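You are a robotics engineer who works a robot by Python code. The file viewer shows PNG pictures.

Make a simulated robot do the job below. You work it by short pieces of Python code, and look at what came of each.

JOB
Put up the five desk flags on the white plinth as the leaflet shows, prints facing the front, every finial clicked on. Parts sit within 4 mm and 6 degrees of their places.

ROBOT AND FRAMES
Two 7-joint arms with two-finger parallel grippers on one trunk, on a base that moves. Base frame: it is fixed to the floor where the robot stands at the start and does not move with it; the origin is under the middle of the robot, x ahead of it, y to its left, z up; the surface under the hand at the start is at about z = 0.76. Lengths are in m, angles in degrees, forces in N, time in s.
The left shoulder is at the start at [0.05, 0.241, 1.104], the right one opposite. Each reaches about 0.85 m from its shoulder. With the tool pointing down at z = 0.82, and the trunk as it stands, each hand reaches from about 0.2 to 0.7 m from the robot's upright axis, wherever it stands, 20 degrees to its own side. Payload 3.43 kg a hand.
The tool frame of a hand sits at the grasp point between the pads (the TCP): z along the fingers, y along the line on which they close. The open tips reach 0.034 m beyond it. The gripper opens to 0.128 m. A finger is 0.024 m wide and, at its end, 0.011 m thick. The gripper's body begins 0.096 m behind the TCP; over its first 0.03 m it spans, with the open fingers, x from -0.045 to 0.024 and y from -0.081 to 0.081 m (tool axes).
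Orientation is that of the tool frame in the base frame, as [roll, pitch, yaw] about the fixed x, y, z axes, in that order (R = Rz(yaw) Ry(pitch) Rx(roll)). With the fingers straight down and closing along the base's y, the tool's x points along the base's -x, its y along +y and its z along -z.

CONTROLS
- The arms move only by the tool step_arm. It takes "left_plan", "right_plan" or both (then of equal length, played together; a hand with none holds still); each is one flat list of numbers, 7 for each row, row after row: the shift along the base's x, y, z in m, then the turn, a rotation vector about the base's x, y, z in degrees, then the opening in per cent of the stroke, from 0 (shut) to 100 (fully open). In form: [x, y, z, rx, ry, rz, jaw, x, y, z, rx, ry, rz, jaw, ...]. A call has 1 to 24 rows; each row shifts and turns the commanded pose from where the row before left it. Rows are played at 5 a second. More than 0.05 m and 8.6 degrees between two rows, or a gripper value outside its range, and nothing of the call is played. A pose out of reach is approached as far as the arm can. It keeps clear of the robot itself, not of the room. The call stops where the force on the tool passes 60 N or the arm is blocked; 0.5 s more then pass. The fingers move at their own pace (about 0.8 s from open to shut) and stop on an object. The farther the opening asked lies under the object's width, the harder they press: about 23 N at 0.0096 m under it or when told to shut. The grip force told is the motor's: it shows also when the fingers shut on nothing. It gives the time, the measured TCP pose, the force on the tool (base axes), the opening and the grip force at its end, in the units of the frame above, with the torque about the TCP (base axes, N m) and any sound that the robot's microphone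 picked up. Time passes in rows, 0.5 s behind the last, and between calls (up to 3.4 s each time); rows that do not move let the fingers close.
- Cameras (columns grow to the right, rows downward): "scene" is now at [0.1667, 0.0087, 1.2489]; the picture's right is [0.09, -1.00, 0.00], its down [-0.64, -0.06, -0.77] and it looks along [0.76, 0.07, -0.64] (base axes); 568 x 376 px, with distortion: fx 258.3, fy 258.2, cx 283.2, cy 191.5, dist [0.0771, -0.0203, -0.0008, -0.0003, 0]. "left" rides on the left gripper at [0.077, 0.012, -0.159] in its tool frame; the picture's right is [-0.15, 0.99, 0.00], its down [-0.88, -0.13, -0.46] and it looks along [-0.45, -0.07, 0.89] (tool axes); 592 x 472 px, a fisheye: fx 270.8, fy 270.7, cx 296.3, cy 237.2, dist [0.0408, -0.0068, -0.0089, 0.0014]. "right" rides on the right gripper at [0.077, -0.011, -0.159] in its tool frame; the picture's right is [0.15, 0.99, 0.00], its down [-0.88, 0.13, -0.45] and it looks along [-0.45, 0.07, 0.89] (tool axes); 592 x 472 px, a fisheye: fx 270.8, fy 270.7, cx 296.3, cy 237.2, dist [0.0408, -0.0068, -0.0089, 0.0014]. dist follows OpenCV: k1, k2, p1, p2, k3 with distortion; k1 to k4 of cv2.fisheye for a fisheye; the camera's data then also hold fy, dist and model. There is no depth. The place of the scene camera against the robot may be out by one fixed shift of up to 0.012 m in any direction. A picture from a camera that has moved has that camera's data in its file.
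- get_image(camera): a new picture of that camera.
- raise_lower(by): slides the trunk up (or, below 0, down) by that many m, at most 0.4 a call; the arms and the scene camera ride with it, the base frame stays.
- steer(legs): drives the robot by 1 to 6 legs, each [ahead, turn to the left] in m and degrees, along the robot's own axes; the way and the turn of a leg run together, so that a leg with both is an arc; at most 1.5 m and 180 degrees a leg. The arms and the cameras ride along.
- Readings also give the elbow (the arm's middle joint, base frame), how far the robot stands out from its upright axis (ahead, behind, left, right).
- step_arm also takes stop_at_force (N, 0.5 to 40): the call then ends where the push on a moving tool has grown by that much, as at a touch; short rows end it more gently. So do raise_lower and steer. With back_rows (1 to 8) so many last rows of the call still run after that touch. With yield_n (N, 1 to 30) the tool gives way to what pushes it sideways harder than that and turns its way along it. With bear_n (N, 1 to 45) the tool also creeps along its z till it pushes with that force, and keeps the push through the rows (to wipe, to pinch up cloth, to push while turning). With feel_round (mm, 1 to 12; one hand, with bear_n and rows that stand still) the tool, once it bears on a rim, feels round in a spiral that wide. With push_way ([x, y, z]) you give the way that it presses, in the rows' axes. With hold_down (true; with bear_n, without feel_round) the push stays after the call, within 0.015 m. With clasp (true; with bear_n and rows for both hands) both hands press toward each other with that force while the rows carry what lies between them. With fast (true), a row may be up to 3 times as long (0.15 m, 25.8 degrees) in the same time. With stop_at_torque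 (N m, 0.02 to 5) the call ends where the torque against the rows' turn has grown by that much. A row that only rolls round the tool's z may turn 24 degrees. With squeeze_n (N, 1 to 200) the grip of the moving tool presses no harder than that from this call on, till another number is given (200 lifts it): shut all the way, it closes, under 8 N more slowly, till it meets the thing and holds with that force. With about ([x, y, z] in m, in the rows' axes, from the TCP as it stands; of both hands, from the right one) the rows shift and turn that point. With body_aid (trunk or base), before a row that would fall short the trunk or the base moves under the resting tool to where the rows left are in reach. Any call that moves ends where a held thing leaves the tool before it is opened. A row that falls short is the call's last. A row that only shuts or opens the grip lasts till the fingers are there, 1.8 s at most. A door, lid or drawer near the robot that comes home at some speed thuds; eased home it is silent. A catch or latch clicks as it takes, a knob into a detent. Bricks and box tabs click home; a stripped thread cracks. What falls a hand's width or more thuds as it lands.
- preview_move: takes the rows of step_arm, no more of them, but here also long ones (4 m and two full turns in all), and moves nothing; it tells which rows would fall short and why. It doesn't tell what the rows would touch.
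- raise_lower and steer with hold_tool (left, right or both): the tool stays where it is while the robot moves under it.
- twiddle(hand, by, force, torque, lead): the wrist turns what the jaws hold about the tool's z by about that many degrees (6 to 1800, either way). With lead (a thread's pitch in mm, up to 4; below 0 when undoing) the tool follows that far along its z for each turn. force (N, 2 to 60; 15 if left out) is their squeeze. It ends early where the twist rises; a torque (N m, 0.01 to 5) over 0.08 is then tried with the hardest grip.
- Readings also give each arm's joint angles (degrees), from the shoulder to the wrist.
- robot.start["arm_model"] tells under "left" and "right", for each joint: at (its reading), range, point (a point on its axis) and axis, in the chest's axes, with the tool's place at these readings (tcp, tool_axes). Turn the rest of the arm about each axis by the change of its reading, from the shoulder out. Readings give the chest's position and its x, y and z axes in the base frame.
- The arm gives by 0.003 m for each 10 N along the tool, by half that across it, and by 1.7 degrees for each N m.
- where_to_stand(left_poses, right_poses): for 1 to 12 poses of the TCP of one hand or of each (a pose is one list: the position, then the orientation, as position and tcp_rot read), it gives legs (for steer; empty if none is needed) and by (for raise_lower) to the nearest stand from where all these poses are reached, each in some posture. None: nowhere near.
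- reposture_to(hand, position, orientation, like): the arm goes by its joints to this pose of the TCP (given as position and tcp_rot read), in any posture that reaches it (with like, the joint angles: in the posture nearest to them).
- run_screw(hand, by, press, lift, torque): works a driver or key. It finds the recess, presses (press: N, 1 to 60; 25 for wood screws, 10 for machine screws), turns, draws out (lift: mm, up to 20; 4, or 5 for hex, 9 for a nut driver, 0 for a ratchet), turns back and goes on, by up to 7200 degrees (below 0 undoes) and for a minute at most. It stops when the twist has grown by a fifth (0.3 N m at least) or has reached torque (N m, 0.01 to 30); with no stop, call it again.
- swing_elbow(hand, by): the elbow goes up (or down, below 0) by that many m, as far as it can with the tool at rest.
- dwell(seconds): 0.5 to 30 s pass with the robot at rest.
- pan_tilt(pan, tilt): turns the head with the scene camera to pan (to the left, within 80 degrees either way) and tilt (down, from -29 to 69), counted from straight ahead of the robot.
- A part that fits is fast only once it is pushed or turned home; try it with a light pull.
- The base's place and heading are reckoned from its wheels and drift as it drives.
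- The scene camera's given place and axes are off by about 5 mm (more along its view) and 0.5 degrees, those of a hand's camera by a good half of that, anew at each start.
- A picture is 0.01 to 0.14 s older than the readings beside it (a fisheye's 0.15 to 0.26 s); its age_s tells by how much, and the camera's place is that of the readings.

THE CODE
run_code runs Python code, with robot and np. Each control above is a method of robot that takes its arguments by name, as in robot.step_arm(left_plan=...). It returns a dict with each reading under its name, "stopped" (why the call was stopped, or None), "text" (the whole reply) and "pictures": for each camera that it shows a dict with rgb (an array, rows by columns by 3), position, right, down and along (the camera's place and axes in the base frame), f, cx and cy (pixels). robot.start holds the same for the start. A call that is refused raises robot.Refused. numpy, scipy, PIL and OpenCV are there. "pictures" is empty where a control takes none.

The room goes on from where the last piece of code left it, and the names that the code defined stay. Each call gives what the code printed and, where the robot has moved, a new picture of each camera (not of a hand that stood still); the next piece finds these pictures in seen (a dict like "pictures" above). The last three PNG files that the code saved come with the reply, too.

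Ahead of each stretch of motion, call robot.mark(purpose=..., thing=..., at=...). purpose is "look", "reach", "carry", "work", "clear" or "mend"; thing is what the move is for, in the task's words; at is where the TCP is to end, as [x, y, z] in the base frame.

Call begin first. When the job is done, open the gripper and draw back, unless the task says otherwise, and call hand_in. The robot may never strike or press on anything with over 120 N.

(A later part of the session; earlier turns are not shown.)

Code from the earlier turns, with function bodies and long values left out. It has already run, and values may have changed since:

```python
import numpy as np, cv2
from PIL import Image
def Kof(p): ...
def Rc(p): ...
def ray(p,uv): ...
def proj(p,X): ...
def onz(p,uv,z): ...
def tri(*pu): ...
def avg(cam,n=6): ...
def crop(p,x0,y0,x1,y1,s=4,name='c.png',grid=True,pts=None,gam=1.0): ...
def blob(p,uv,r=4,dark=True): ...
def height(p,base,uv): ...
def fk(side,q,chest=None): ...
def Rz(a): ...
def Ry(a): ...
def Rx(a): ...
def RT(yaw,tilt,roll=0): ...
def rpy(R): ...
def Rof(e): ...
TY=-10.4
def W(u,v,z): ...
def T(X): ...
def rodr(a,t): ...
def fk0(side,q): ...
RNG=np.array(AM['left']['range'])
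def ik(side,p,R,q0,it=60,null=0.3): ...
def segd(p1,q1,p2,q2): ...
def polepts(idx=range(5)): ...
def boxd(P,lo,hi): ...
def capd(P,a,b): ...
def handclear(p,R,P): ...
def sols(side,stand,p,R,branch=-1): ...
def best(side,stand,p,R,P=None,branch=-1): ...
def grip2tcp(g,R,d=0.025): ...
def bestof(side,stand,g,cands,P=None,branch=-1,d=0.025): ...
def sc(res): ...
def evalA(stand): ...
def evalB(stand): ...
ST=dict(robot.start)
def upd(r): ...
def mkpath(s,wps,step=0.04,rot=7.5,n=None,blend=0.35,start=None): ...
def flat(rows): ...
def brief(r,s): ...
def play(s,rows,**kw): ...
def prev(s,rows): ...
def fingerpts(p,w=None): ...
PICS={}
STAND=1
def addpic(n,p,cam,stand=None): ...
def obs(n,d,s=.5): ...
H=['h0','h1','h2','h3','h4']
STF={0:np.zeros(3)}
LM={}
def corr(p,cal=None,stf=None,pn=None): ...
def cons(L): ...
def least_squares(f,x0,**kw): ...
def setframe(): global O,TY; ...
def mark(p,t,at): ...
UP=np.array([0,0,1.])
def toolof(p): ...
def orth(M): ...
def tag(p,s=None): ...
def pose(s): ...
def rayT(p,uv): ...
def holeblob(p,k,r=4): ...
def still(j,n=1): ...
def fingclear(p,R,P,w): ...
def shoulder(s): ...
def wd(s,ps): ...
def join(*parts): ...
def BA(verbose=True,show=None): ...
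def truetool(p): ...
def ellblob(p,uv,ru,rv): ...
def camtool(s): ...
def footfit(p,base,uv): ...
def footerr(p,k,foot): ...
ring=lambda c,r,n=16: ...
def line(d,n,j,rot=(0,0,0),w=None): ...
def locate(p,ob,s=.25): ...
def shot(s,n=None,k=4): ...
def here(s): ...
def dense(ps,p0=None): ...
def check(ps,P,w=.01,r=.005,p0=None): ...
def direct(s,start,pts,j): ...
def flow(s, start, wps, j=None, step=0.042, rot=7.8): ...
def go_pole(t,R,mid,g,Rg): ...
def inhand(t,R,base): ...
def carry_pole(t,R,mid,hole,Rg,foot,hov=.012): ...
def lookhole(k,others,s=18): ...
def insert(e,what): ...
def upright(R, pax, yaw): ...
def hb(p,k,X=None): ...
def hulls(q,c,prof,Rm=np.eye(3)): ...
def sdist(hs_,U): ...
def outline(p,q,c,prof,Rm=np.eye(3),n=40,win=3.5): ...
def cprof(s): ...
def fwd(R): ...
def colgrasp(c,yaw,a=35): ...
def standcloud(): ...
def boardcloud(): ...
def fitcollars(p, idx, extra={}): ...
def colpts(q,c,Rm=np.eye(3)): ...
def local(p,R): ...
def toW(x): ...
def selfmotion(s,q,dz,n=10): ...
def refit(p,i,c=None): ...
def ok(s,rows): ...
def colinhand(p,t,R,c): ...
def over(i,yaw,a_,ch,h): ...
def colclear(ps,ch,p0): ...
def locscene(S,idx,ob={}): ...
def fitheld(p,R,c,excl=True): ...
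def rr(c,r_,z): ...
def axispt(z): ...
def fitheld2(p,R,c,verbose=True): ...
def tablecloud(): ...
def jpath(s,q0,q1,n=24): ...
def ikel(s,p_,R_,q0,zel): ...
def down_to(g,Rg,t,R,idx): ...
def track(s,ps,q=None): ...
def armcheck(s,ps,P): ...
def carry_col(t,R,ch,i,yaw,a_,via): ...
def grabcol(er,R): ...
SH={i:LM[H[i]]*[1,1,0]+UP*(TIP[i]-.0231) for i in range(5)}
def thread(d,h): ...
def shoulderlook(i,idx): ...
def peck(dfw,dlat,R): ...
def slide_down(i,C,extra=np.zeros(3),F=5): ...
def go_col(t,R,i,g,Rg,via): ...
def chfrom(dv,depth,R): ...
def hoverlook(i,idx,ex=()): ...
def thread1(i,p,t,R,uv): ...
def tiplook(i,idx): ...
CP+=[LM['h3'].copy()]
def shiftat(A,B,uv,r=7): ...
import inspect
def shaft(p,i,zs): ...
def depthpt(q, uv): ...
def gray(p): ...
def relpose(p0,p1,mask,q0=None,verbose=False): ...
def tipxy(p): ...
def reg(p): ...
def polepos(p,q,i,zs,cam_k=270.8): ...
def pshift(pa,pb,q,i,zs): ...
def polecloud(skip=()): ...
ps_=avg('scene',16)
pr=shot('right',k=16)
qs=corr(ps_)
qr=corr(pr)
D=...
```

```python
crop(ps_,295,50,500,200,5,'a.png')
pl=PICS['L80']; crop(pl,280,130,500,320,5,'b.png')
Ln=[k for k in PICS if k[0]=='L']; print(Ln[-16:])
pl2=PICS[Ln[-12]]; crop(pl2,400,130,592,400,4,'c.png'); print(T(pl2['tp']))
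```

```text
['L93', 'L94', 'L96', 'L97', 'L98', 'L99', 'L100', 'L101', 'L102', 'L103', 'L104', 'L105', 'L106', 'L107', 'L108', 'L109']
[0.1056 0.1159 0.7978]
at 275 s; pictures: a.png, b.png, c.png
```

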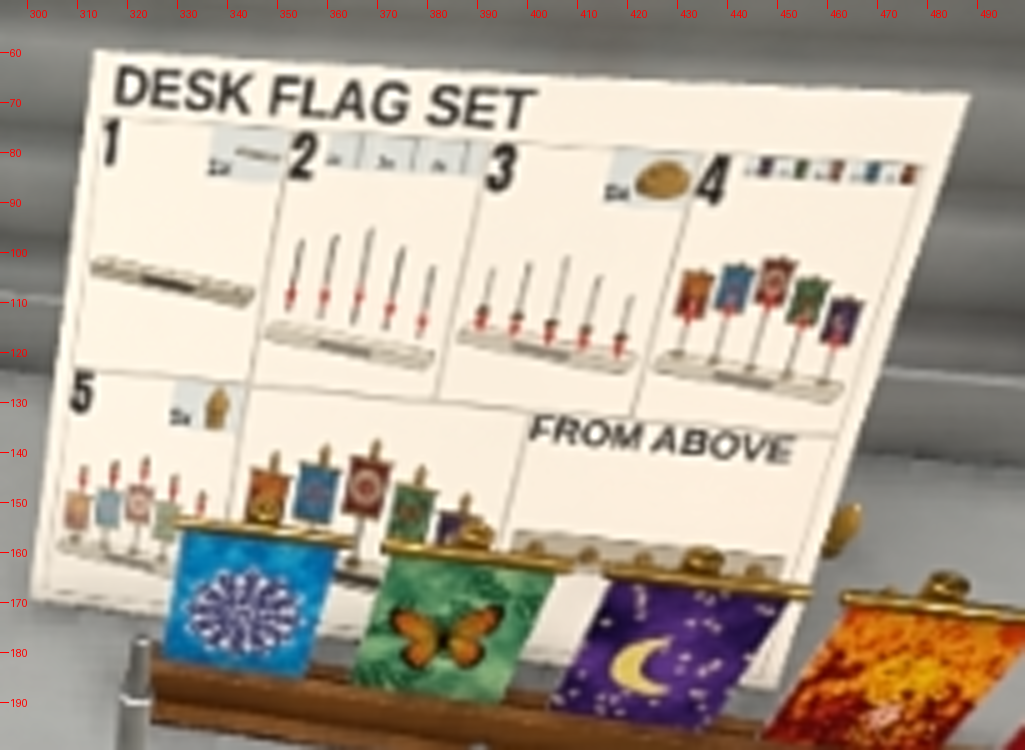

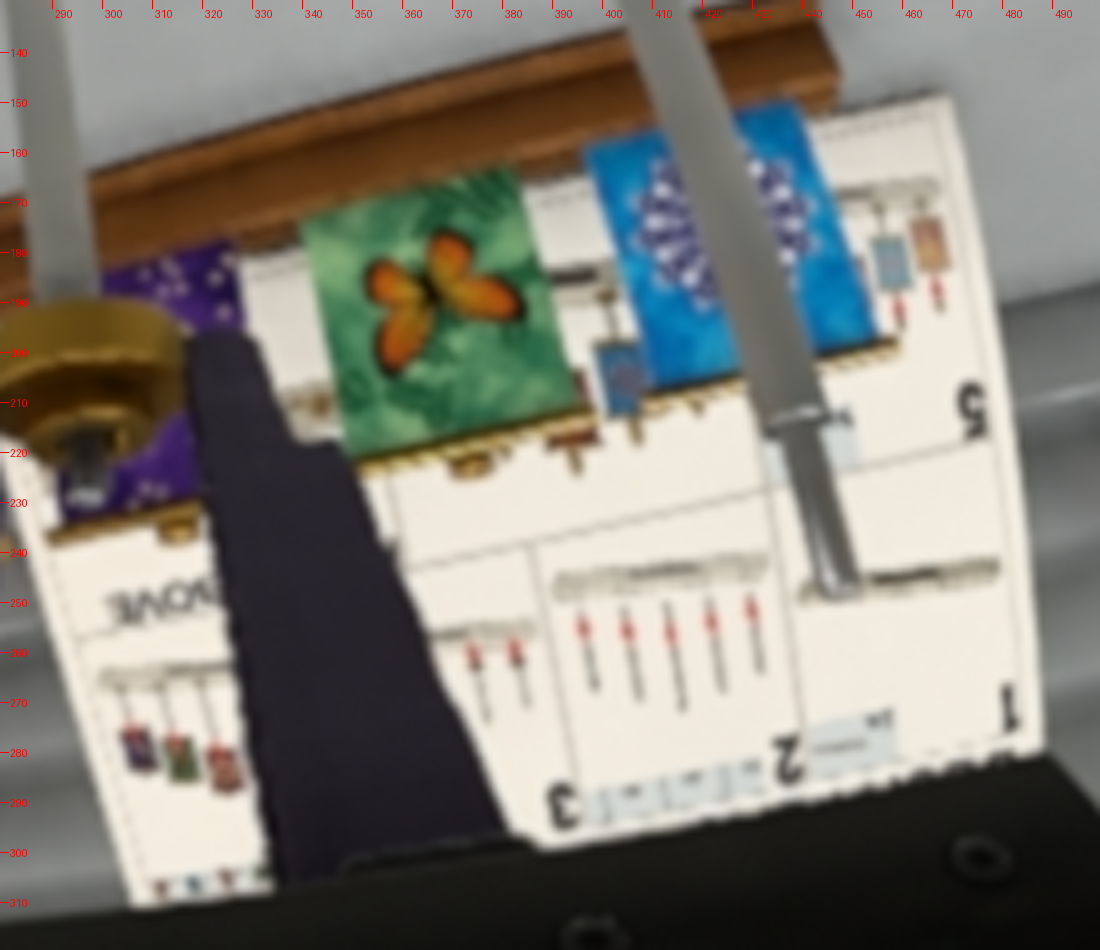

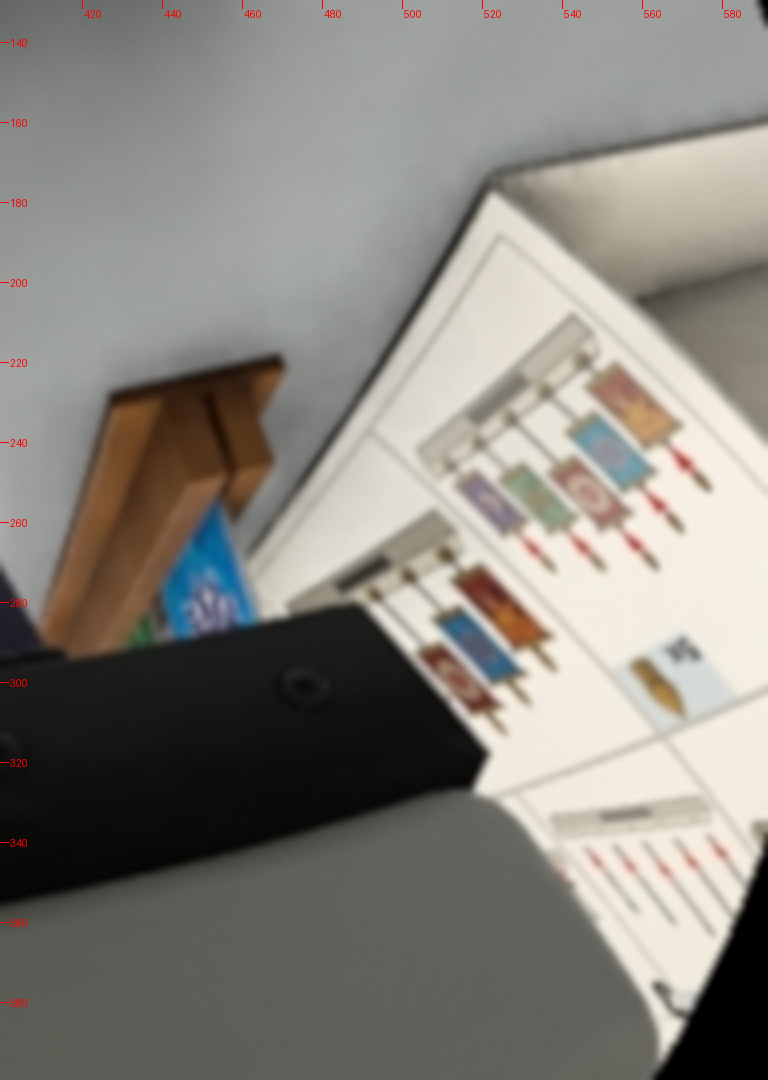

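```python
q80=corr(PICS['L80']); q98=corr(pl2); q74=corr(PICS['L74'])
for k,v in {'TR':[(qs,(488.7,68.5)),(qr,(588.3,305.3))],'TL':[(qs,(313.3,59.3)),(q74,(486.5,275.2))],'BL':[(qs,(300.5,169.3)),(q80,(469,148.5)),(q98,(522.5,176))],
  '5':[(qs,(311,128)),(q80,(473.5,211.5))],'1':[(qs,(316.8,78)),(q80,(481.5,271))],'x':[(qs,(344.3,126.3)),(q80,(434.5,227.5)),(q98,(565.5,314))],'rackL':[(qs,(324.8,194)),(q98,(427,228))]}.items():
    X,e=tri(*v); print(k,T(X).round(4),e)
for uv in[(427,228),(469.5,218.5)]: print(T(onz(q98,uv,.761)))
for uv in[(445,249),(455.5,247.5),(457.5,247),(467.5,245)]:
    d=ray(q98,uv); o=q98['position']; ot=T(o); dt=T(o+d)-ot; print((ot+dt*(0.010-ot[1])/dt[1]).round(4))
```

```text
TR [ 0.4483 -0.34    1.0284] [0.5, 0.5]
TL [0.452  0.0767 1.026 ] [1.1, 1.1]
BL [0.3017 0.0749 0.7648] [1.0, 0.7, 0.5]
5 [0.3674 0.0593 0.8716] [0.9, 0.9]
1 [0.4312 0.0616 0.987 ] [0.4, 0.4]
x [ 0.3692 -0.0323  0.8869] [0.8, 1.0, 1.0]
rackL [ 0.2209 -0.0075  0.7551] [0.7, 0.7]
[0.2165 0.0063 0.761 ]
[0.2661 0.0059 0.761 ]
[0.2265 0.01   0.7892]
[0.2376 0.01   0.7902]
[0.2398 0.01   0.7902]
[0.2509 0.01   0.7906]
at 275 s; pictures: none, as the robot has not moved
```

```python
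def boardcloud(): return np.array([W(.30+(z-.763)*.57,v,z) for v in np.linspace(-.34,.078,18) for z in np.linspace(.77,1.03,12)])
crop(PICS['L93'],120,170,165,230,14,'a.png',gam=.8); crop(pl2,300,248,340,300,16,'b.png',gam=.8)
p=PICS['L109']; crop(p,180,225,220,275,16,'c.png',gam=.8)
```

```text
at 275 s; pictures: a.png, b.png, c.png
```

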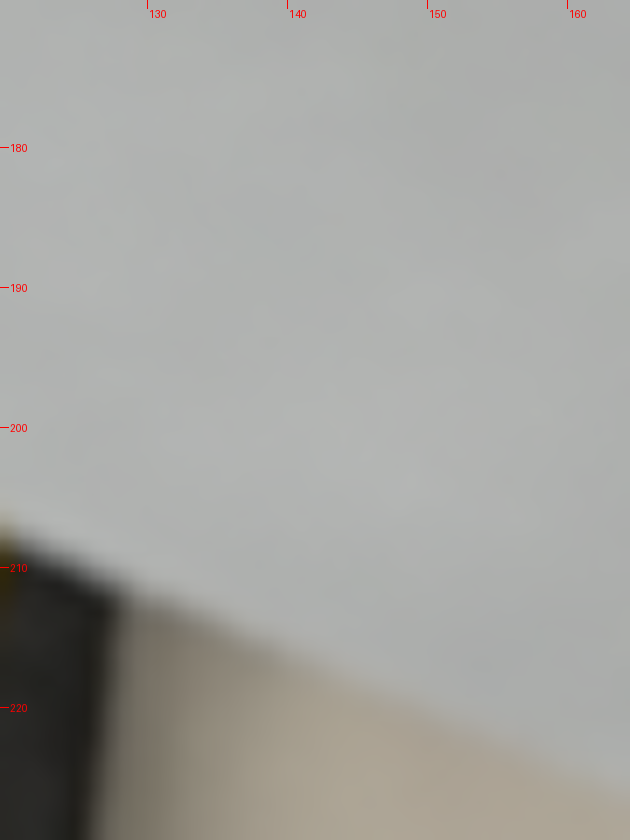

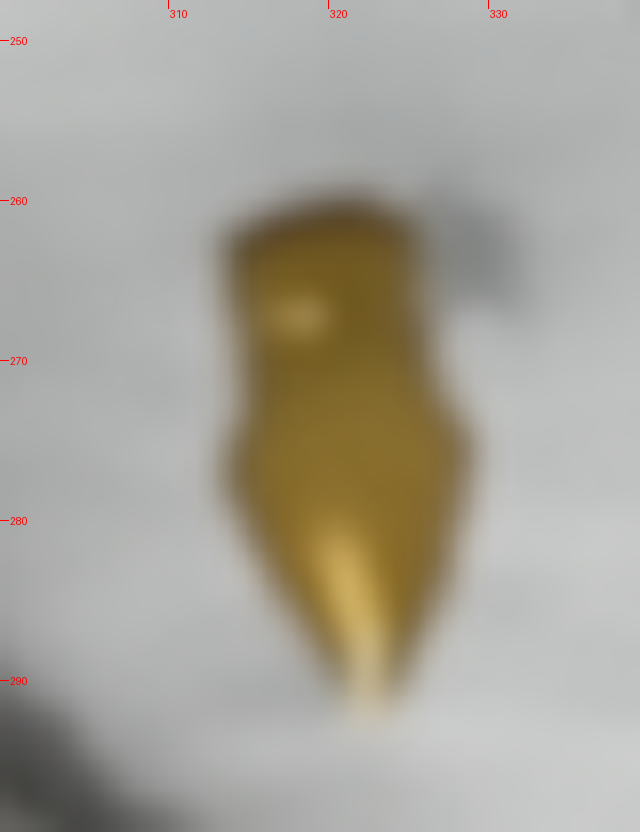

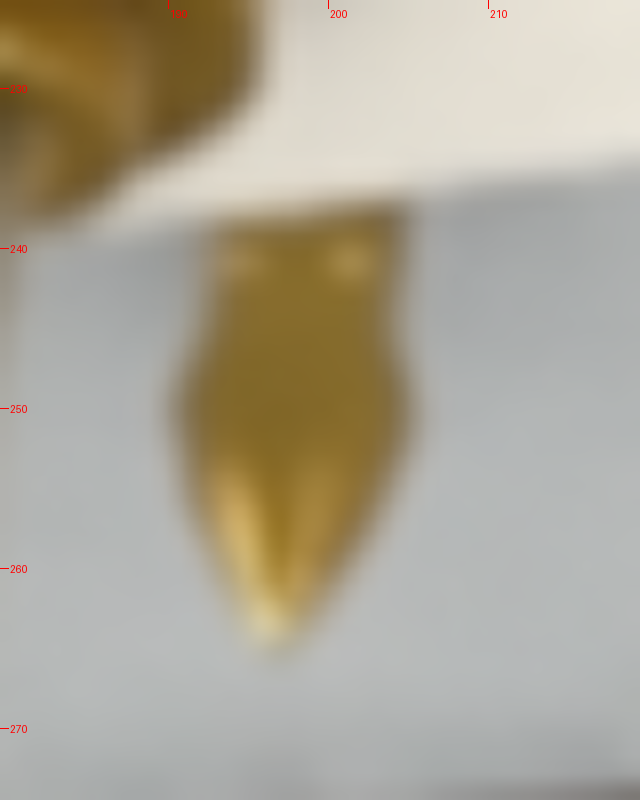

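```python
FV={'blue':-.0453,'green':-.1465,'purple':-.2485,'orange':-.351,'red':-.4527}
HVs=[.1965,.098,0,-.098,-.1965]
def evalS(stand,tl=-23,verbose=True):
    res={}
    def one(name,g,c,P=None):
        R=RT(*c); b=best('right',stand,np.array(g)-R[:,2]*.024,R,P,1); res[name]=b
    for k in('blue','red'): one(k,[.246,FV[k],.887],(-90,tl)); one(k+'up',[.246,FV[k],.95],(-90,tl))
    for i in(0,1,2,4): one('h%d'%i,[-.007,HVs[i],SH[i][2]+.004],(-90,tl)); one('h%dup'%i,[-.007,HVs[i],SH[i][2]+.06],(-90,tl))
    one('tr4',[0,-.2,1.10],(-90,tl)); one('tr3',[0,-.1,1.135],(-90,tl)); one('tr2',[-.03,0,1.09],(-90,tl))
    if verbose:
        for k,b in res.items(): print(k,b)
    return min((b[0] if b else -9) for b in res.values())
import itertools
for st in [(-.34,0,15,1.177),(-.34,0,15,1.225),(-.34,.03,20,1.225),(-.36,0,25,1.225),(-.33,.02,10,1.225)]:
    print(st,[evalS(st,tl,False) for tl in(-12,-23,-32)])
evalS((-.34,0,15,1.225))
```

```text
(-0.34, 0, 15, 1.177) [np.float64(0.0), np.float64(0.19), np.float64(0.38)]
(-0.34, 0, 15, 1.225) [-9, np.float64(0.2), -9]
(-0.34, 0.03, 20, 1.225) [-9, -9, -9]
(-0.36, 0, 25, 1.225) [-9, np.float64(0.06), -9]
(-0.33, 0.02, 10, 1.225) [np.float64(0.2), np.float64(0.46), -9]
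blue (np.float64(4.5), 45, np.float64(0.146), 1, array([ 69.,  45., -76.,  81., -89.,  70., -44.]))
blueup (np.float64(3.99), 40, np.float64(0.149), 1, array([ 77.,  46., -76.,  83., -85.,  75., -41.]))
red (np.float64(2.62), 26, np.float64(0.18), 1, array([  63.,   67.,  -64.,   38.,  -75.,   89., -107.]))
redup (np.float64(2.02), 20, np.float64(0.184), 1, array([  72.,   70.,  -67.,   43.,  -76.,   95., -103.]))
h0 (np.float64(2.95), 35, np.float64(0.088), 1, array([  85.,   14.,  -91.,  109., -104.,   68.,   22.]))
h0up (np.float64(2.96), 35, np.float64(0.089), 1, array([ 92.,  14., -88., 109., -95.,  70.,  22.]))
h1 (np.float64(1.75), 17, np.float64(0.124), 1, array([  81.,   32.,  -82.,  127., -101.,   76.,   19.]))
h1up (np.float64(1.85), 19, np.float64(0.123), 1, array([ 88.,  31., -77., 125., -92.,  79.,  20.]))
h2 (np.float64(0.56), 6, np.float64(0.119), 1, array([ 79.,  52., -70., 138., -90.,  80.,  10.]))
h2up (np.float64(0.84), 8, np.float64(0.122), 1, array([ 91.,  51., -69., 136., -78.,  82.,  11.]))
h4 (np.float64(0.23), 2, np.float64(0.138), 1, array([ 39., 106., -54., 142., -77.,  53., -42.]))
h4up (np.float64(0.2), 2, np.float64(0.138), 1, array([ 38., 112., -41., 142., -64.,  59., -44.]))
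tr4 (np.float64(0.87), 9, np.float64(0.147), 1, array([ -9.,  80.,  43., 135., -61., 100., -25.]))
tr3 (np.float64(0.98), 10, np.float64(0.136), 1, array([ 92.,  71., -55., 134., -60.,  92.,  -5.]))
tr2 (np.float64(0.56), 6, np.float64(0.103), 1, array([ 92.,  50., -65., 138., -76.,  84.,  16.]))
at 275 s; pictures: none, as the robot has not moved
```

```python
for su,sv,h in [(-.26,-.26,5),(-.26,-.26,12),(-.27,-.28,5),(-.27,-.28,12),(-.265,-.25,8),(-.28,-.30,8)]:
    c=np.array([su,sv])-Rz(h)[:2,:2]@[.05,-.241]
    print((su,sv,h),c.round(3),[[evalS((c[0],c[1],h,z),tl,False) for tl in(-10,-20)] for z in(1.177,1.12)])
c=np.array([-.27,-.28])-Rz(8)[:2,:2]@[.05,-.241]; evalS((c[0],c[1],8,1.177),-20)
```

```text
(-0.26, -0.26, 5) [-0.331 -0.024] [[np.float64(0.59), np.float64(0.57)], [np.float64(0.8), np.float64(0.79)]]
(-0.26, -0.26, 12) [-0.359 -0.035] [[np.float64(0.58), np.float64(0.57)], [np.float64(0.85), np.float64(0.79)]]
(-0.27, -0.28, 5) [-0.341 -0.044] [[np.float64(0.65), np.float64(0.76)], [np.float64(0.51), np.float64(0.96)]]
(-0.27, -0.28, 12) [-0.369 -0.055] [[np.float64(0.83), np.float64(0.76)], [np.float64(1.04), np.float64(0.96)]]
(-0.265, -0.25, 8) [-0.348 -0.018] [[np.float64(0.68), np.float64(0.7)], [np.float64(0.94), np.float64(0.91)]]
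(-0.28, -0.3, 8) [-0.363 -0.068] [[np.float64(0.53), np.float64(0.97)], [np.float64(0.43), np.float64(1.17)]]
blue (np.float64(3.59), 40, np.float64(0.108), 1, array([ 81.,  24., -83.,  64., -85.,  75., -44.]))
blueup (np.float64(3.54), 35, np.float64(0.109), 1, array([ 88.,  24., -84.,  65., -81.,  80., -42.]))
red (np.float64(2.49), 25, np.float64(0.165), 1, array([ 78.,  56., -75.,  44., -78.,  90., -95.]))
redup (np.float64(1.92), 19, np.float64(0.166), 1, array([ 87.,  57., -80.,  45., -77.,  96., -92.]))
h0 (np.float64(1.66), 18, np.float64(0.05), 1, array([ 91.,  -5., -88.,  87., -92.,  72.,  11.]))
h0up (np.float64(1.61), 18, np.float64(0.048), 1, array([ 97.,  -5., -83.,  86., -87.,  77.,  10.]))
h1 (np.float64(2.9), 36, np.float64(0.087), 1, array([ 94.,  13., -85., 107., -88.,  75.,  13.]))
h1up (np.float64(2.82), 35, np.float64(0.085), 1, array([100.,  12., -80., 104., -81.,  79.,  12.]))
h2 (np.float64(2.33), 23, np.float64(0.122), 1, array([ 95.,  31., -77., 121., -82.,  81.,   9.]))
h2up (np.float64(2.75), 28, np.float64(0.119), 1, array([103.,  30., -76., 116., -73.,  83.,   8.]))
h4 (np.float64(0.76), 8, np.float64(0.146), 1, array([ 62.,  72., -55., 136., -83.,  83., -20.]))
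h4up (np.float64(0.96), 10, np.float64(0.146), 1, array([ 76.,  71., -57., 134., -73.,  88., -18.]))
tr4 (np.float64(1.91), 19, np.float64(0.166), 1, array([101.,  68., -66., 125., -59.,  96., -17.]))
tr3 (np.float64(2.62), 26, np.float64(0.151), 1, array([115.,  48., -77., 118., -58.,  89.,  -5.]))
tr2 (np.float64(2.52), 25, np.float64(0.118), 1, array([108.,  30., -77., 119., -69.,  81.,  11.]))
at 275 s; pictures: none, as the robot has not moved
```

```python
st0=T(np.r_[ST['robot x, y, heading'][:2],0])[:2]; h0=ST['robot x, y, heading'][2]-TY; print(st0,h0)
def arc(L,turn):
    a=np.radians(turn); ch_=L*np.sinc(a/2/np.pi); d=np.radians(h0+turn/2); return (st0[0]+ch_*np.cos(d),st0[1]+ch_*np.sin(d),h0+turn,1.177)
for L,tn in[(.12,13),(.115,17),(.105,21),(.095,28)]:
    s=arc(L,tn); print(np.round(s,3),(np.array(s[:2])+Rz(s[2])[:2,:2]@[.05,-.241]).round(3),[evalS(s,tl,False) for tl in(-10,-20)])
s=arc(.113,17); evalS(s,-20)
P=np.array([T(x) for x in polecloud()])
def fin(stand,g,c,P=None):
    R=RT(*c); return best('right',stand,np.array(g)-R[:,2]*.024,R,P,1)
for nm,g in[('F3',(.435,-.40,.777)),('F4',(.37,-.41,.777)),('F1',(.091,-.026,.777)),('F2',(-.042,-.324,.777))]:
    for c in[(165,-20),(165,-30),(165,-40),(180,0),(-90,0),(-90,-20),(-135,-20)]:
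        b=fin(s,g,c,P); print(nm,c,None if b is None else (b[:4],b[4].tolist()))
```

```text
[-0.4467  0.004 ] -13.287122747539167
[-0.328 -0.01  -0.287  1.177] [-0.279 -0.251] [np.float64(0.71), np.float64(0.99)]
[-0.333 -0.006  3.713  1.177] [-0.267 -0.243] [np.float64(0.72), np.float64(0.76)]
[-0.342 -0.001  7.713  1.177] [-0.26  -0.233] [np.float64(0.58), np.float64(0.67)]
[-0.353  0.005 14.713  1.177] [-0.243 -0.215] [np.float64(0.26), np.float64(0.41)]
blue (np.float64(3.68), 39, np.float64(0.111), 1, array([ 81.,  25., -83.,  68., -85.,  76., -46.]))
blueup (np.float64(3.49), 35, np.float64(0.112), 1, array([ 88.,  25., -84.,  69., -80.,  80., -44.]))
red (np.float64(2.22), 22, np.float64(0.154), 1, array([  80.,   49.,  -76.,   32.,  -79.,   93., -104.]))
redup (np.float64(1.68), 17, np.float64(0.156), 1, array([  89.,   50.,  -81.,   34.,  -78.,   98., -101.]))
h0 (np.float64(1.84), 21, np.float64(0.055), 1, array([ 91.,  -2., -88.,  96., -93.,  72.,  13.]))
h0up (np.float64(1.79), 20, np.float64(0.054), 1, array([ 97.,  -3., -83.,  94., -86.,  76.,  12.]))
h1 (np.float64(3.03), 30, np.float64(0.092), 1, array([ 92.,  15., -82., 114., -89.,  78.,  13.]))
h1up (np.float64(3.01), 33, np.float64(0.09), 1, array([102.,  15., -81., 111., -78.,  77.,  11.]))
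h2 (np.float64(1.87), 19, np.float64(0.128), 1, array([ 94.,  34., -76., 125., -80.,  82.,   7.]))
h2up (np.float64(2.31), 23, np.float64(0.125), 1, array([102.,  33., -74., 121., -71.,  84.,   6.]))
h4 (np.float64(0.81), 8, np.float64(0.141), 1, array([ 57.,  76., -50., 136., -80.,  83., -29.]))
h4up (np.float64(1.01), 10, np.float64(0.141), 1, array([ 72.,  75., -53., 134., -71.,  89., -26.]))
tr4 (np.float64(1.85), 18, np.float64(0.162), 1, array([103.,  71., -69., 124., -57.,  97., -24.]))
tr3 (np.float64(2.42), 24, np.float64(0.157), 1, array([114.,  51., -76., 120., -55.,  90., -10.]))
tr2 (np.float64(2.07), 21, np.float64(0.125), 1, array([108.,  33., -75., 123., -66.,  82.,   8.]))
F3 (165, -20) None
F3 (165, -30) None
F3 (165, -40) ((np.float64(3.61), 36, np.float64(0.124), np.float64(0.154)), [68.0, 33.0, -85.0, 38.0, -122.0, 36.0, 40.0])
F3 (180, 0) None
F3 (-90, 0) None
F3 (-90, -20) None
F3 (-135, -20) None
F4 (165, -20) ((np.float64(3.41), 34, np.float64(0.128), np.float64(0.174)), [70.0, 35.0, -78.0, 36.0, -107.0, 58.0, 22.0])
F4 (165, -30) ((np.float64(4.72), 47, np.float64(0.145), np.float64(0.192)), [68.0, 45.0, -85.0, 55.0, -117.0, 48.0, 40.0])
F4 (165, -40) ((np.float64(2.84), 28, np.float64(0.153), np.float64(0.182)), [63.0, 49.0, -84.0, 66.0, -136.0, 42.0, 57.0])
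F4 (180, 0) None
F4 (-90, 0) None
F4 (-90, -20) None
F4 (-135, -20) None
F1 (165, -20) ((np.float64(-1.15), 26, np.float64(0.092), np.float64(-0.034)), [71.0, 17.0, -100.0, 107.0, -131.0, 89.0, 113.0])
F1 (165, -30) ((np.float64(-1.48), 22, np.float64(0.085), np.float64(-0.044)), [72.0, 14.0, -106.0, 109.0, -140.0, 93.0, 122.0])
F1 (165, -40) ((np.float64(-1.01), 18, np.float64(0.072), np.float64(-0.03)), [75.0, 7.0, -117.0, 110.0, -145.0, 97.0, 133.0])
F1 (180, 0) ((np.float64(1.31), 37, np.float64(0.1), np.float64(0.039)), [76.0, 20.0, -98.0, 95.0, -104.0, 78.0, 81.0])
F1 (-90, 0) ((np.float64(0.47), 36, np.float64(0.1), np.float64(0.014)), [75.0, 20.0, -97.0, 95.0, -105.0, 79.0, -10.0])
F1 (-90, -20) ((np.float64(0.33), 41, np.float64(0.124), np.float64(0.01)), [56.0, 34.0, -76.0, 103.0, -111.0, 71.0, -23.0])
F1 (-135, -20) ((np.float64(-0.57), 31, np.float64(0.125), np.float64(-0.017)), [66.0, 34.0, -93.0, 113.0, -129.0, 68.0, 44.0])
F2 (165, -20) None
F2 (165, -30) None
F2 (165, -40) None
F2 (180, 0) ((np.float64(1.07), 11, np.float64(0.184), np.float64(0.048)), [12.0, 82.0, -42.0, 133.0, -117.0, 74.0, 54.0])
F2 (-90, 0) ((np.float64(0.83), 11, np.float64(0.129), np.float64(0.025)), [25.0, 84.0, -56.0, 133.0, -116.0, 72.0, -35.0])
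F2 (-90, -20) ((np.float64(2.04), 20, np.float64(0.174), np.float64(0.087)), [12.0, 97.0, -50.0, 124.0, -85.0, 44.0, -65.0])
F2 (-135, -20) ((np.float64(0.85), 9, np.float64(0.15), np.float64(0.088)), [-44.0, 43.0, 26.0, 135.0, -122.0, 78.0, -27.0])
at 275 s; pictures: none, as the robot has not moved
```

```python
pts=proj(qr,[W(-.127-.117,v,z) for v in np.linspace(-.25,.25,11) for z in(.761,.72)])
crop(pr,180,0,460,110,4,'a.png',pts=pts,gam=.8); print(T(qr['position']))
t,R=here('left'); f0=fwd(R)
Rp=RT(TY-55,42); Pp=W(-.10,.36,1.03)
a=direct('left',(t,R),[(t+UP*.012-f0*.003,R),(t+UP*.045-f0*.012,R)],40)
b=mkpath('left',[(W(-.04,.11,.97),RT(TY-2,35),40),(W(-.055,.17,1.05),RT(TY-15,37),40),(Pp,Rp,40)],start=a[1][-1],step=.045)
rows,ps=join(a,b); print(len(rows),wd('left',ps)); check(ps,polecloud(),.05,p0=(t,R)); armcheck('left',ps,polecloud()); print(prev('left',rows))
```

```text
[-0.2762 -0.3438  1.2849]
14 [0.27  0.248 0.235 0.215 0.194 0.173 0.162 0.159 0.17  0.194 0.228 0.266 0.294 0.306]
hand clear 0.024 at 0.0, finger clear 0.010 at 4.8, rows 14
arm clear 0.099 at 0.0 end q [109. 135. -90. 127. 118. -80. -47.] elbow [-0.476  0.498  1.11 ]
left hand would fall short: row 4, 5, 6, 7, 8, 9, 10, 11, 12, 13, 14 (row 4: joint 4 at its end (1 is at the shoulder); short by 0.019 m and 1.0 degrees; another posture of the arm reaches the last pose; with body_aid the robot looks for a place from which the rows are in reach)
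at 275 s; pictures: scene, a.png
```

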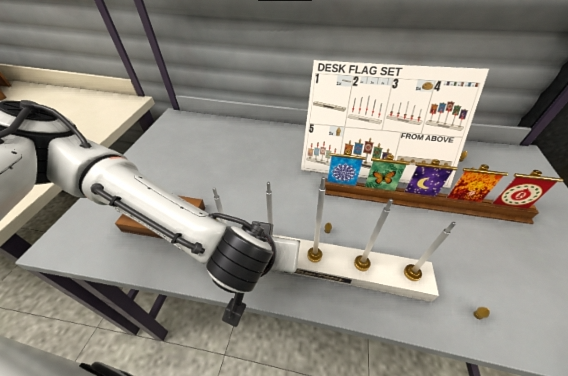

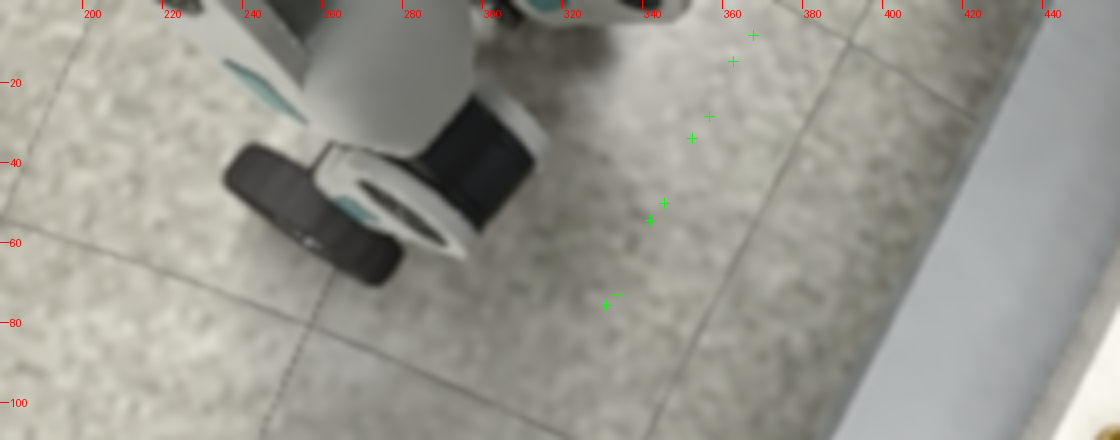

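```python
Rp=RT(TY-55,42); Pp=W(-.02,.35,1.05)
a=direct('left',(t,R),[(t+UP*.012-f0*.002,R),(t+UP*.045-f0*.006,R)],40)
b=mkpath('left',[(W(-.02,.098,1.07),RT(TY+2,32),40,.025),(W(0,.22,1.07),RT(TY-25,32),40),(Pp,Rp,40)],start=a[1][-1],step=.045)
rows,ps=join(a,b); print(len(rows),wd('left',ps)); check(ps,polecloud(),.05,p0=(t,R)); armcheck('left',ps,polecloud()); print(prev('left',rows))
```

```text
16 [0.27  0.252 0.245 0.236 0.234 0.24  0.248 0.237 0.234 0.24  0.251 0.266 0.287 0.315 0.337 0.348]
hand clear 0.024 at 0.0, finger clear 0.018 at 6.0, rows 16
arm clear 0.099 at 0.0 end q [100. 118. -86. 118. 120. -71. -43.] elbow [-0.399  0.53   1.157]
every row is in reach
at 275 s; pictures: scene
```

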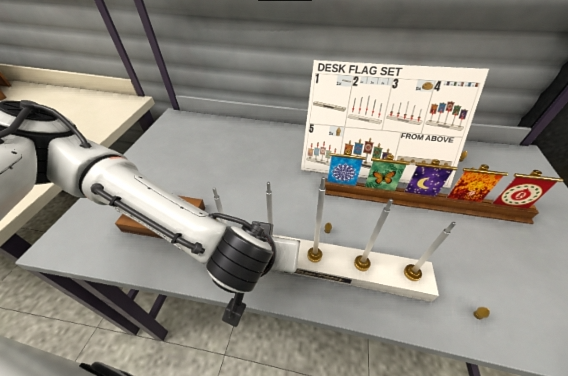

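```python
Rp=RT(TY-65,42); Pp=W(.09,.31,1.04)
b=mkpath('left',[(W(-.02,.098,1.07),RT(TY+2,32),40,.025),(W(.04,.2,1.07),RT(TY-30,35),40),(Pp,Rp,40)],start=a[1][-1],step=.045)
rows,ps=join(a,b); print(len(rows),wd('left',ps)); c1=check(ps,polecloud(),.05,p0=(t,R)); armcheck('left',ps,polecloud()); ok('left',rows)
assert c1>.012
mark('clear','last collar',Pp); r=play('left',np.r_[still(40),rows])
psC=avg('scene',10); tag(psC,'scene'); addpic('S111',psC,'scene'); prC=shot('right',k=8); plC=shot('left',k=8)
crop(psC,190,160,470,310,4,'a.png')
```

```text
17 [0.27  0.252 0.245 0.236 0.234 0.24  0.25  0.245 0.248 0.26  0.278 0.301 0.328 0.36  0.395 0.421 0.433]
hand clear 0.024 at 0.0, finger clear 0.018 at 6.0, rows 17
arm clear 0.099 at 0.0 end q [ 89.  93. -82.  97. 123. -69. -51.] elbow [-0.266  0.526  1.179]
left stop: None T [0.0894 0.3089 1.0389] rpy [-179.6, 42.3, 104.1] F [-0.3, 0.5, -1.0] M [0.0, -0.01, 0.0] w 0.0507 0.0 q [84.1, 92.6, -77.8, 97.1, 123.2, -68.1, -51.5] el [-0.267  0.524  1.182] cz 1.1759
   > left joints allow a turn about the tool's z of: [120.0, -220.0]
at 279 s; pictures: scene, left, a.png
```

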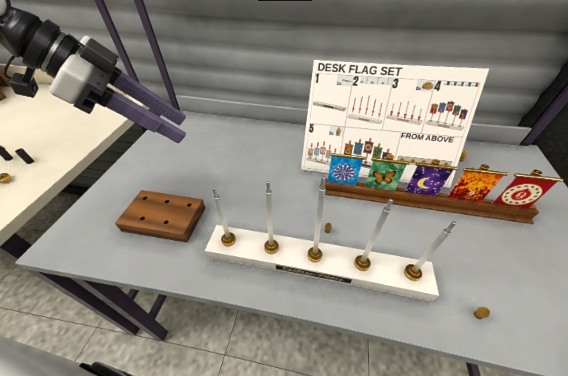

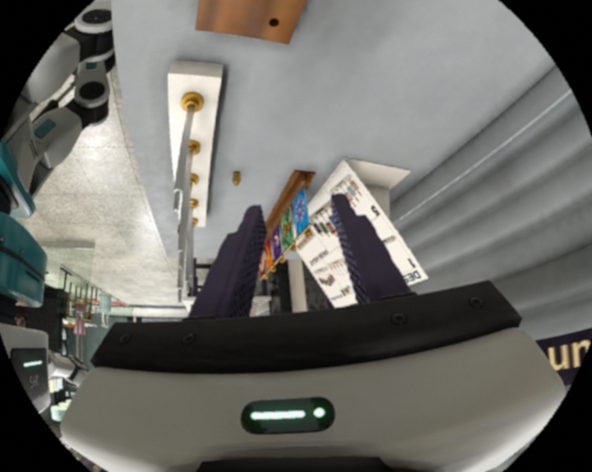

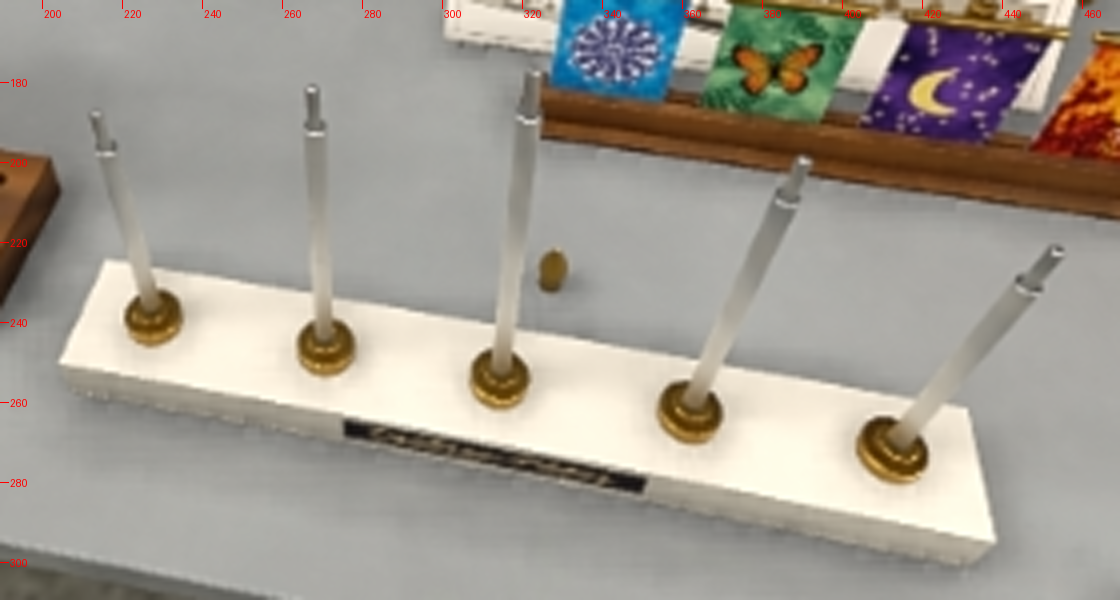

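```python
ql=corr(plC); print(T(ql['position']))
def onv(q,uv,v):
    d=ray(q,uv); ot=T(q['position']); dt=T(q['position']+d)-ot; return ot+dt*(v-ot[1])/dt[1]
for uv in[(109,92),(108,110),(82,140),(45,160),(32,210),(46,265),(49,360),(113,20)]: print(uv,onv(ql,uv,.08).round(3),onv(ql,uv,-.05).round(3))
pts=proj(ql,[W(-.244,v,z) for v in(-.15,0,.15) for z in(.761,.72)])
crop(plC,0,0,240,320,3,'a.png',pts=pts,gam=.8)
qs=corr(psC); qr=corr(prC)
crop(psC,200,165,470,290,4,'b.png',pts=np.r_[proj(qs,np.array(SH)),proj(qs,[LM[k] for k in H])])
crop(plC,160,80,220,320,4,'c.png',pts=np.r_[proj(ql,np.array(SH)),proj(ql,[LM[k] for k in H])])
```

```text
[0.0306 0.4603 1.1024]
(109, 92) [-0.197  0.08   0.642] [-0.275 -0.05   0.484]
(108, 110) [-0.181  0.08   0.697] [-0.253 -0.05   0.559]
(82, 140) [-0.21   0.08   0.774] [-0.292 -0.05   0.662]
(45, 160) [-0.276  0.08   0.818] [-0.38 -0.05  0.72]
(32, 210) [-0.267  0.08   0.916] [-0.369 -0.05   0.852]
(46, 265) [-0.214  0.08   1.004] [-0.297 -0.05   0.97 ]
(49, 360) [-0.197  0.08   1.138] [-0.275 -0.05   1.15 ]
(113, 20) [-0.322  0.08   0.285] [-0.442 -0.05   0.005]
Traceback (most recent call last):
  File "code163", line 8, in <module>
    crop(psC,200,165,470,290,4,'b.png',pts=np.r_[proj(qs,np.array(SH)),proj(qs,[LM[k] for k in H])])
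                                                 ~~~~^^^^^^^^^^^^^^^^^
  File "code2", line 25, in proj
    X=np.array(X,float); one=X.ndim==1; X=X.reshape(-1,3)
TypeError: float() argument must be a string or a real number, not 'dict'
at 279 s; pictures: a.png
```

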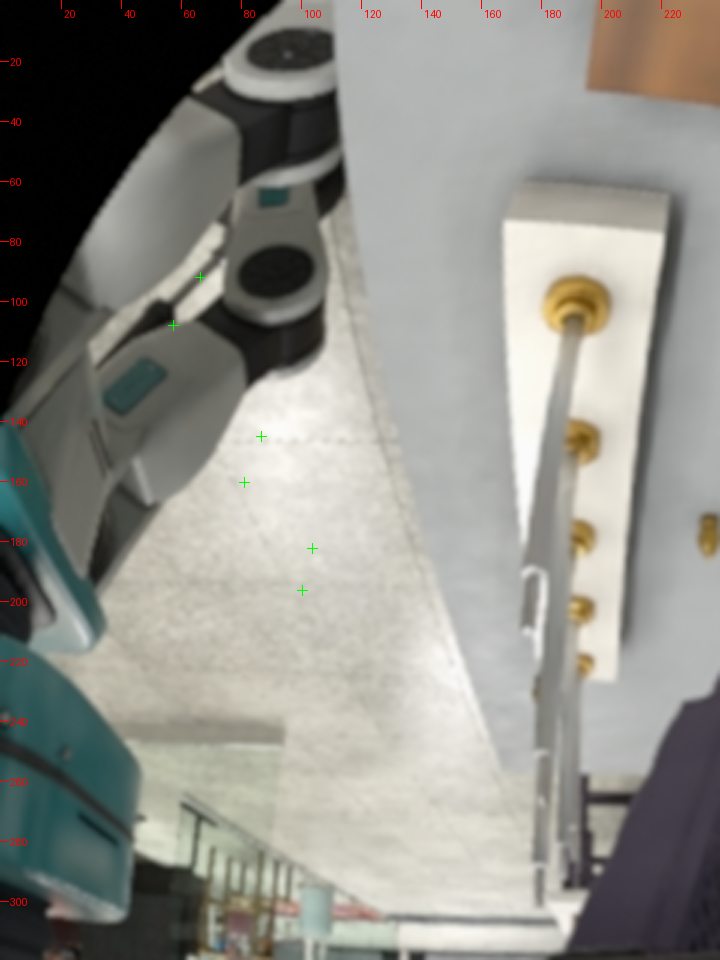

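```python
SHa=np.array([SH[i] for i in range(5)])
fitcollars(plC,[5]); ql=corr(plC)
CP.append(LM['h1'].copy())
locscene(psC,[5,9,6,7,8]); qs=corr(psC)
crop(psC,200,165,470,290,4,'b.png',pts=np.r_[proj(qs,SHa),proj(qs,[LM[k] for k in H])])
crop(plC,160,170,210,310,7,'c.png',pts=np.r_[proj(ql,SHa),proj(ql,[LM[k] for k in H])])
print(proj(qs,SHa).round(1),proj(ql,SHa).round(1))
ims=[]
for i in range(5):
    c=proj(qs,SH[i]); x,y=int(c[0]),int(c[1]); crop(psC,x-12,y-18,x+12,y+12,9,'t.png',pts=proj(qs,[SH[i],SH[i]+UP*.0235])); ims.append(np.array(Image.open('t.png')))
Image.fromarray(np.hstack(ims)).save('a.png')
```

```text
pts [(5, 37, np.float64(0.2))] pn [-0.  -0.5 -0.2] [-0.15 -0.05 -0.02]
scene pn [ 0.3 -0.  -0.7] [ 0.09  0.04 -0.05]
[[215.7 196.5]
 [266.5 191.8]
 [326.7 185.7]
 [386.4 209.4]
 [445.  232. ]] [[177.5 191.8]
 [180.7 250.6]
 [184.4 289.4]
 [187.7 281.4]
 [190.  276.3]]
at 279 s; pictures: c.png, t.png, a.png
```

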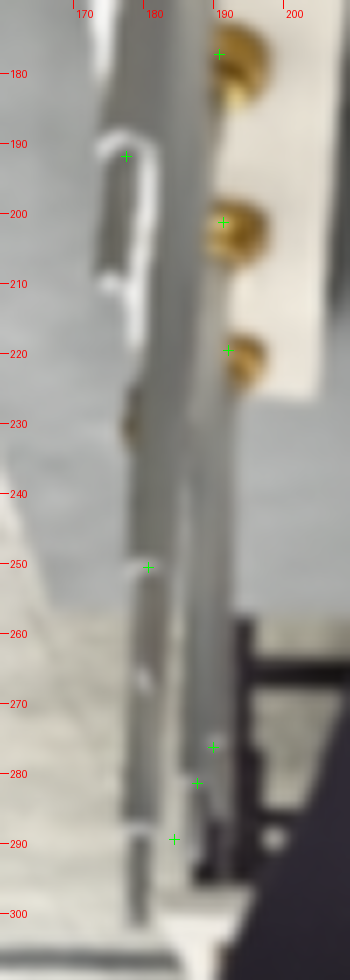

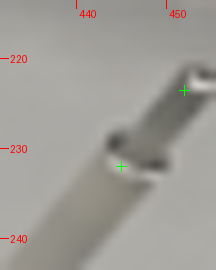

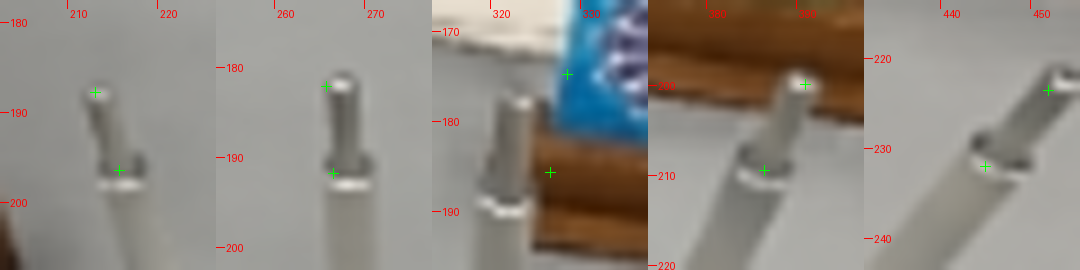

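```python
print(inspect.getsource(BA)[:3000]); print(ST['right_position'],ST['right_elbow'],T(np.array(ST['right_elbow'])))
s=arc(.117,15); print(s)
rel=T(np.array(ST['right_position']))-np.r_[st0,0]; endT=np.r_[s[:2],0]+Rz(15)@rel; print(endT)
mark('reach','flags in the rack',W(*endT))
r=upd(robot.steer(legs=[[.117,15]])); print(r['text'][:900])
```

```text
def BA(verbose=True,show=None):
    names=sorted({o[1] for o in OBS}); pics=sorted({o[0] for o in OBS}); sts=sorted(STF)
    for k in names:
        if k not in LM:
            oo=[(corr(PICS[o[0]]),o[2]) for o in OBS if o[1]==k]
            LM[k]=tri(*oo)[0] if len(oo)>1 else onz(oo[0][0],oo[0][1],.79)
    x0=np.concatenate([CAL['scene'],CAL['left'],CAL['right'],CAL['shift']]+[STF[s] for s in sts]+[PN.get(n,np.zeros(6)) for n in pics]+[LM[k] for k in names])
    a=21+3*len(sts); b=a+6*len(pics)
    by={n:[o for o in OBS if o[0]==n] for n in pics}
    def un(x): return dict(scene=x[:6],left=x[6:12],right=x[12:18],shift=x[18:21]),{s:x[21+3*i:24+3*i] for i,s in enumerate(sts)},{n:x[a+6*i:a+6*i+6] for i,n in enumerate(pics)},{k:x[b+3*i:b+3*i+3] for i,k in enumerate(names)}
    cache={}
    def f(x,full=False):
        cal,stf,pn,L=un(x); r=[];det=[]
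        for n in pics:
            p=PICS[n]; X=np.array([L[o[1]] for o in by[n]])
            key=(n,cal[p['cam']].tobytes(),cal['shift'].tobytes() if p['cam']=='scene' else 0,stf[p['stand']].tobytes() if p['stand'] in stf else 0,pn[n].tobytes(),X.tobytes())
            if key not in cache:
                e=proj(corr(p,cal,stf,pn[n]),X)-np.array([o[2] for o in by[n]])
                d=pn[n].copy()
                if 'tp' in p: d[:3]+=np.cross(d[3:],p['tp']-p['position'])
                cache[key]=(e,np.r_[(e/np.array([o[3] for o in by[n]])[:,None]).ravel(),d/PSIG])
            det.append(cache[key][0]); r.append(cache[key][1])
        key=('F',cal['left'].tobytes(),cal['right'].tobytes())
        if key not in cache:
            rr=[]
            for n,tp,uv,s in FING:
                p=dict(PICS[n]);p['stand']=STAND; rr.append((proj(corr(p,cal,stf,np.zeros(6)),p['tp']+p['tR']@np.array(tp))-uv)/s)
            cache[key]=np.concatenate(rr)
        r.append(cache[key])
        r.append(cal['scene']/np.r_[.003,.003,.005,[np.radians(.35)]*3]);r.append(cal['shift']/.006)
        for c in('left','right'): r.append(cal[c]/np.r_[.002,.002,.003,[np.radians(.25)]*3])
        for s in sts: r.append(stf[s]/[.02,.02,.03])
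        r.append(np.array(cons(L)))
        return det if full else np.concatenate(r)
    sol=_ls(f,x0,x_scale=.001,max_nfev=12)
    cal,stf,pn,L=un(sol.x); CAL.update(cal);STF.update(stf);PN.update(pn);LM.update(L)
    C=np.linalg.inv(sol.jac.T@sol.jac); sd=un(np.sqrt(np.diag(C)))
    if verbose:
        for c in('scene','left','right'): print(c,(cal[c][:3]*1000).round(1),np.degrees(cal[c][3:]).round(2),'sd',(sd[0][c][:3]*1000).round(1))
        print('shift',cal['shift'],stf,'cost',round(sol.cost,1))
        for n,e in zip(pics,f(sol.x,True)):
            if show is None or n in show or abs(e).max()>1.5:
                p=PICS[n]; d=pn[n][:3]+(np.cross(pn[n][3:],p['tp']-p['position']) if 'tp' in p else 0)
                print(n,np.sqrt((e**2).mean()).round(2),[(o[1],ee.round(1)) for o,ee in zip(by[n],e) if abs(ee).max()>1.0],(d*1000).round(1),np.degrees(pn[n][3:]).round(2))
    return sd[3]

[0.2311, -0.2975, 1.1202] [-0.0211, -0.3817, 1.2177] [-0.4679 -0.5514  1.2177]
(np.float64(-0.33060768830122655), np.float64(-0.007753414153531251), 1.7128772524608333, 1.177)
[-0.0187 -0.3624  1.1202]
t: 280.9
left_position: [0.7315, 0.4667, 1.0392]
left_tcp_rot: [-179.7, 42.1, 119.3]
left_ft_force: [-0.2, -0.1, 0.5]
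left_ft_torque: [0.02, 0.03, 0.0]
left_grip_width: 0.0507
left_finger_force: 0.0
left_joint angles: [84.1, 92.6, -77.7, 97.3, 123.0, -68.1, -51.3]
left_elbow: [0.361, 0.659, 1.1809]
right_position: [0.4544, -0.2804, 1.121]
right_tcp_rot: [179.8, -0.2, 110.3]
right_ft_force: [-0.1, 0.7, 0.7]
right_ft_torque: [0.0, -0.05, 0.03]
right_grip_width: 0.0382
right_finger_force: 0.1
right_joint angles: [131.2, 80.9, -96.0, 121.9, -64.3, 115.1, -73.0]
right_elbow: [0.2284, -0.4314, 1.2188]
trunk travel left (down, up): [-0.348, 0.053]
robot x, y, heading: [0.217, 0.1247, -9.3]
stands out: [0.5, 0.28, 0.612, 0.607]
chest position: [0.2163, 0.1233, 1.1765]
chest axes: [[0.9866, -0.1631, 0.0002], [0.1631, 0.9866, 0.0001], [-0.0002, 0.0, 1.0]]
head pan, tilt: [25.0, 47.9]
at 281 s; pictures: scene, right, left
```

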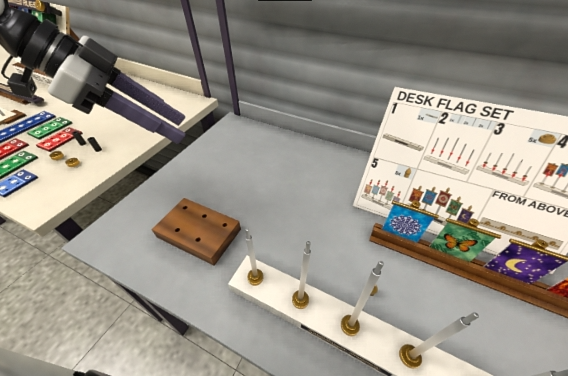

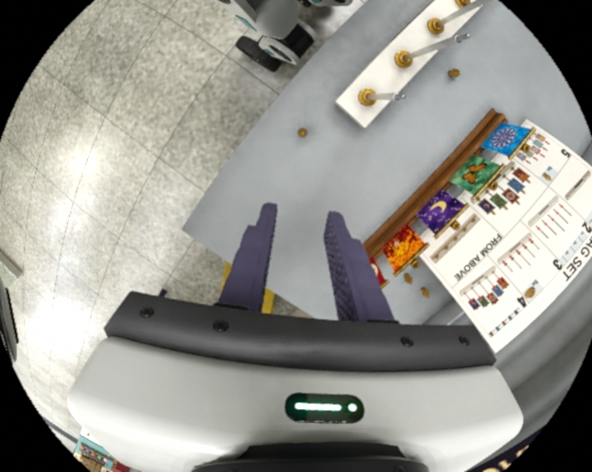

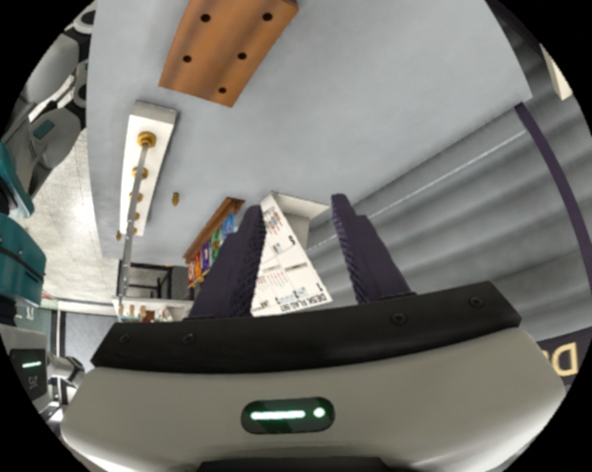

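```python
mark('look','flags and poles',np.array(ST['right_position']))
r=upd(robot.pan_tilt(pan=-10,tilt=55))
STAND=2; STF[1]=np.zeros(3)
S2=avg('scene',12); tag(S2,'scene'); addpic('S112',S2,'scene'); R2=shot('right',k=12); L2=shot('left',k=8)
print(R2['name'],L2['name'])
crop(S2,60,100,568,376,2,'a.png',pts=proj(corr(S2),[LM[k] for k in('pFL','pFR','pBL','pBR','rL','rR')+tuple(H)]))
crop(R2,280,0,520,140,4,'b.png',pts=proj(corr(R2),[LM[k] for k in('pFR','pBR','rL')+tuple(H)]))
crop(R2,350,100,592,320,4,'c.png')
```

```text
R113 L114
at 282 s; pictures: scene, a.png, b.png, c.png
```

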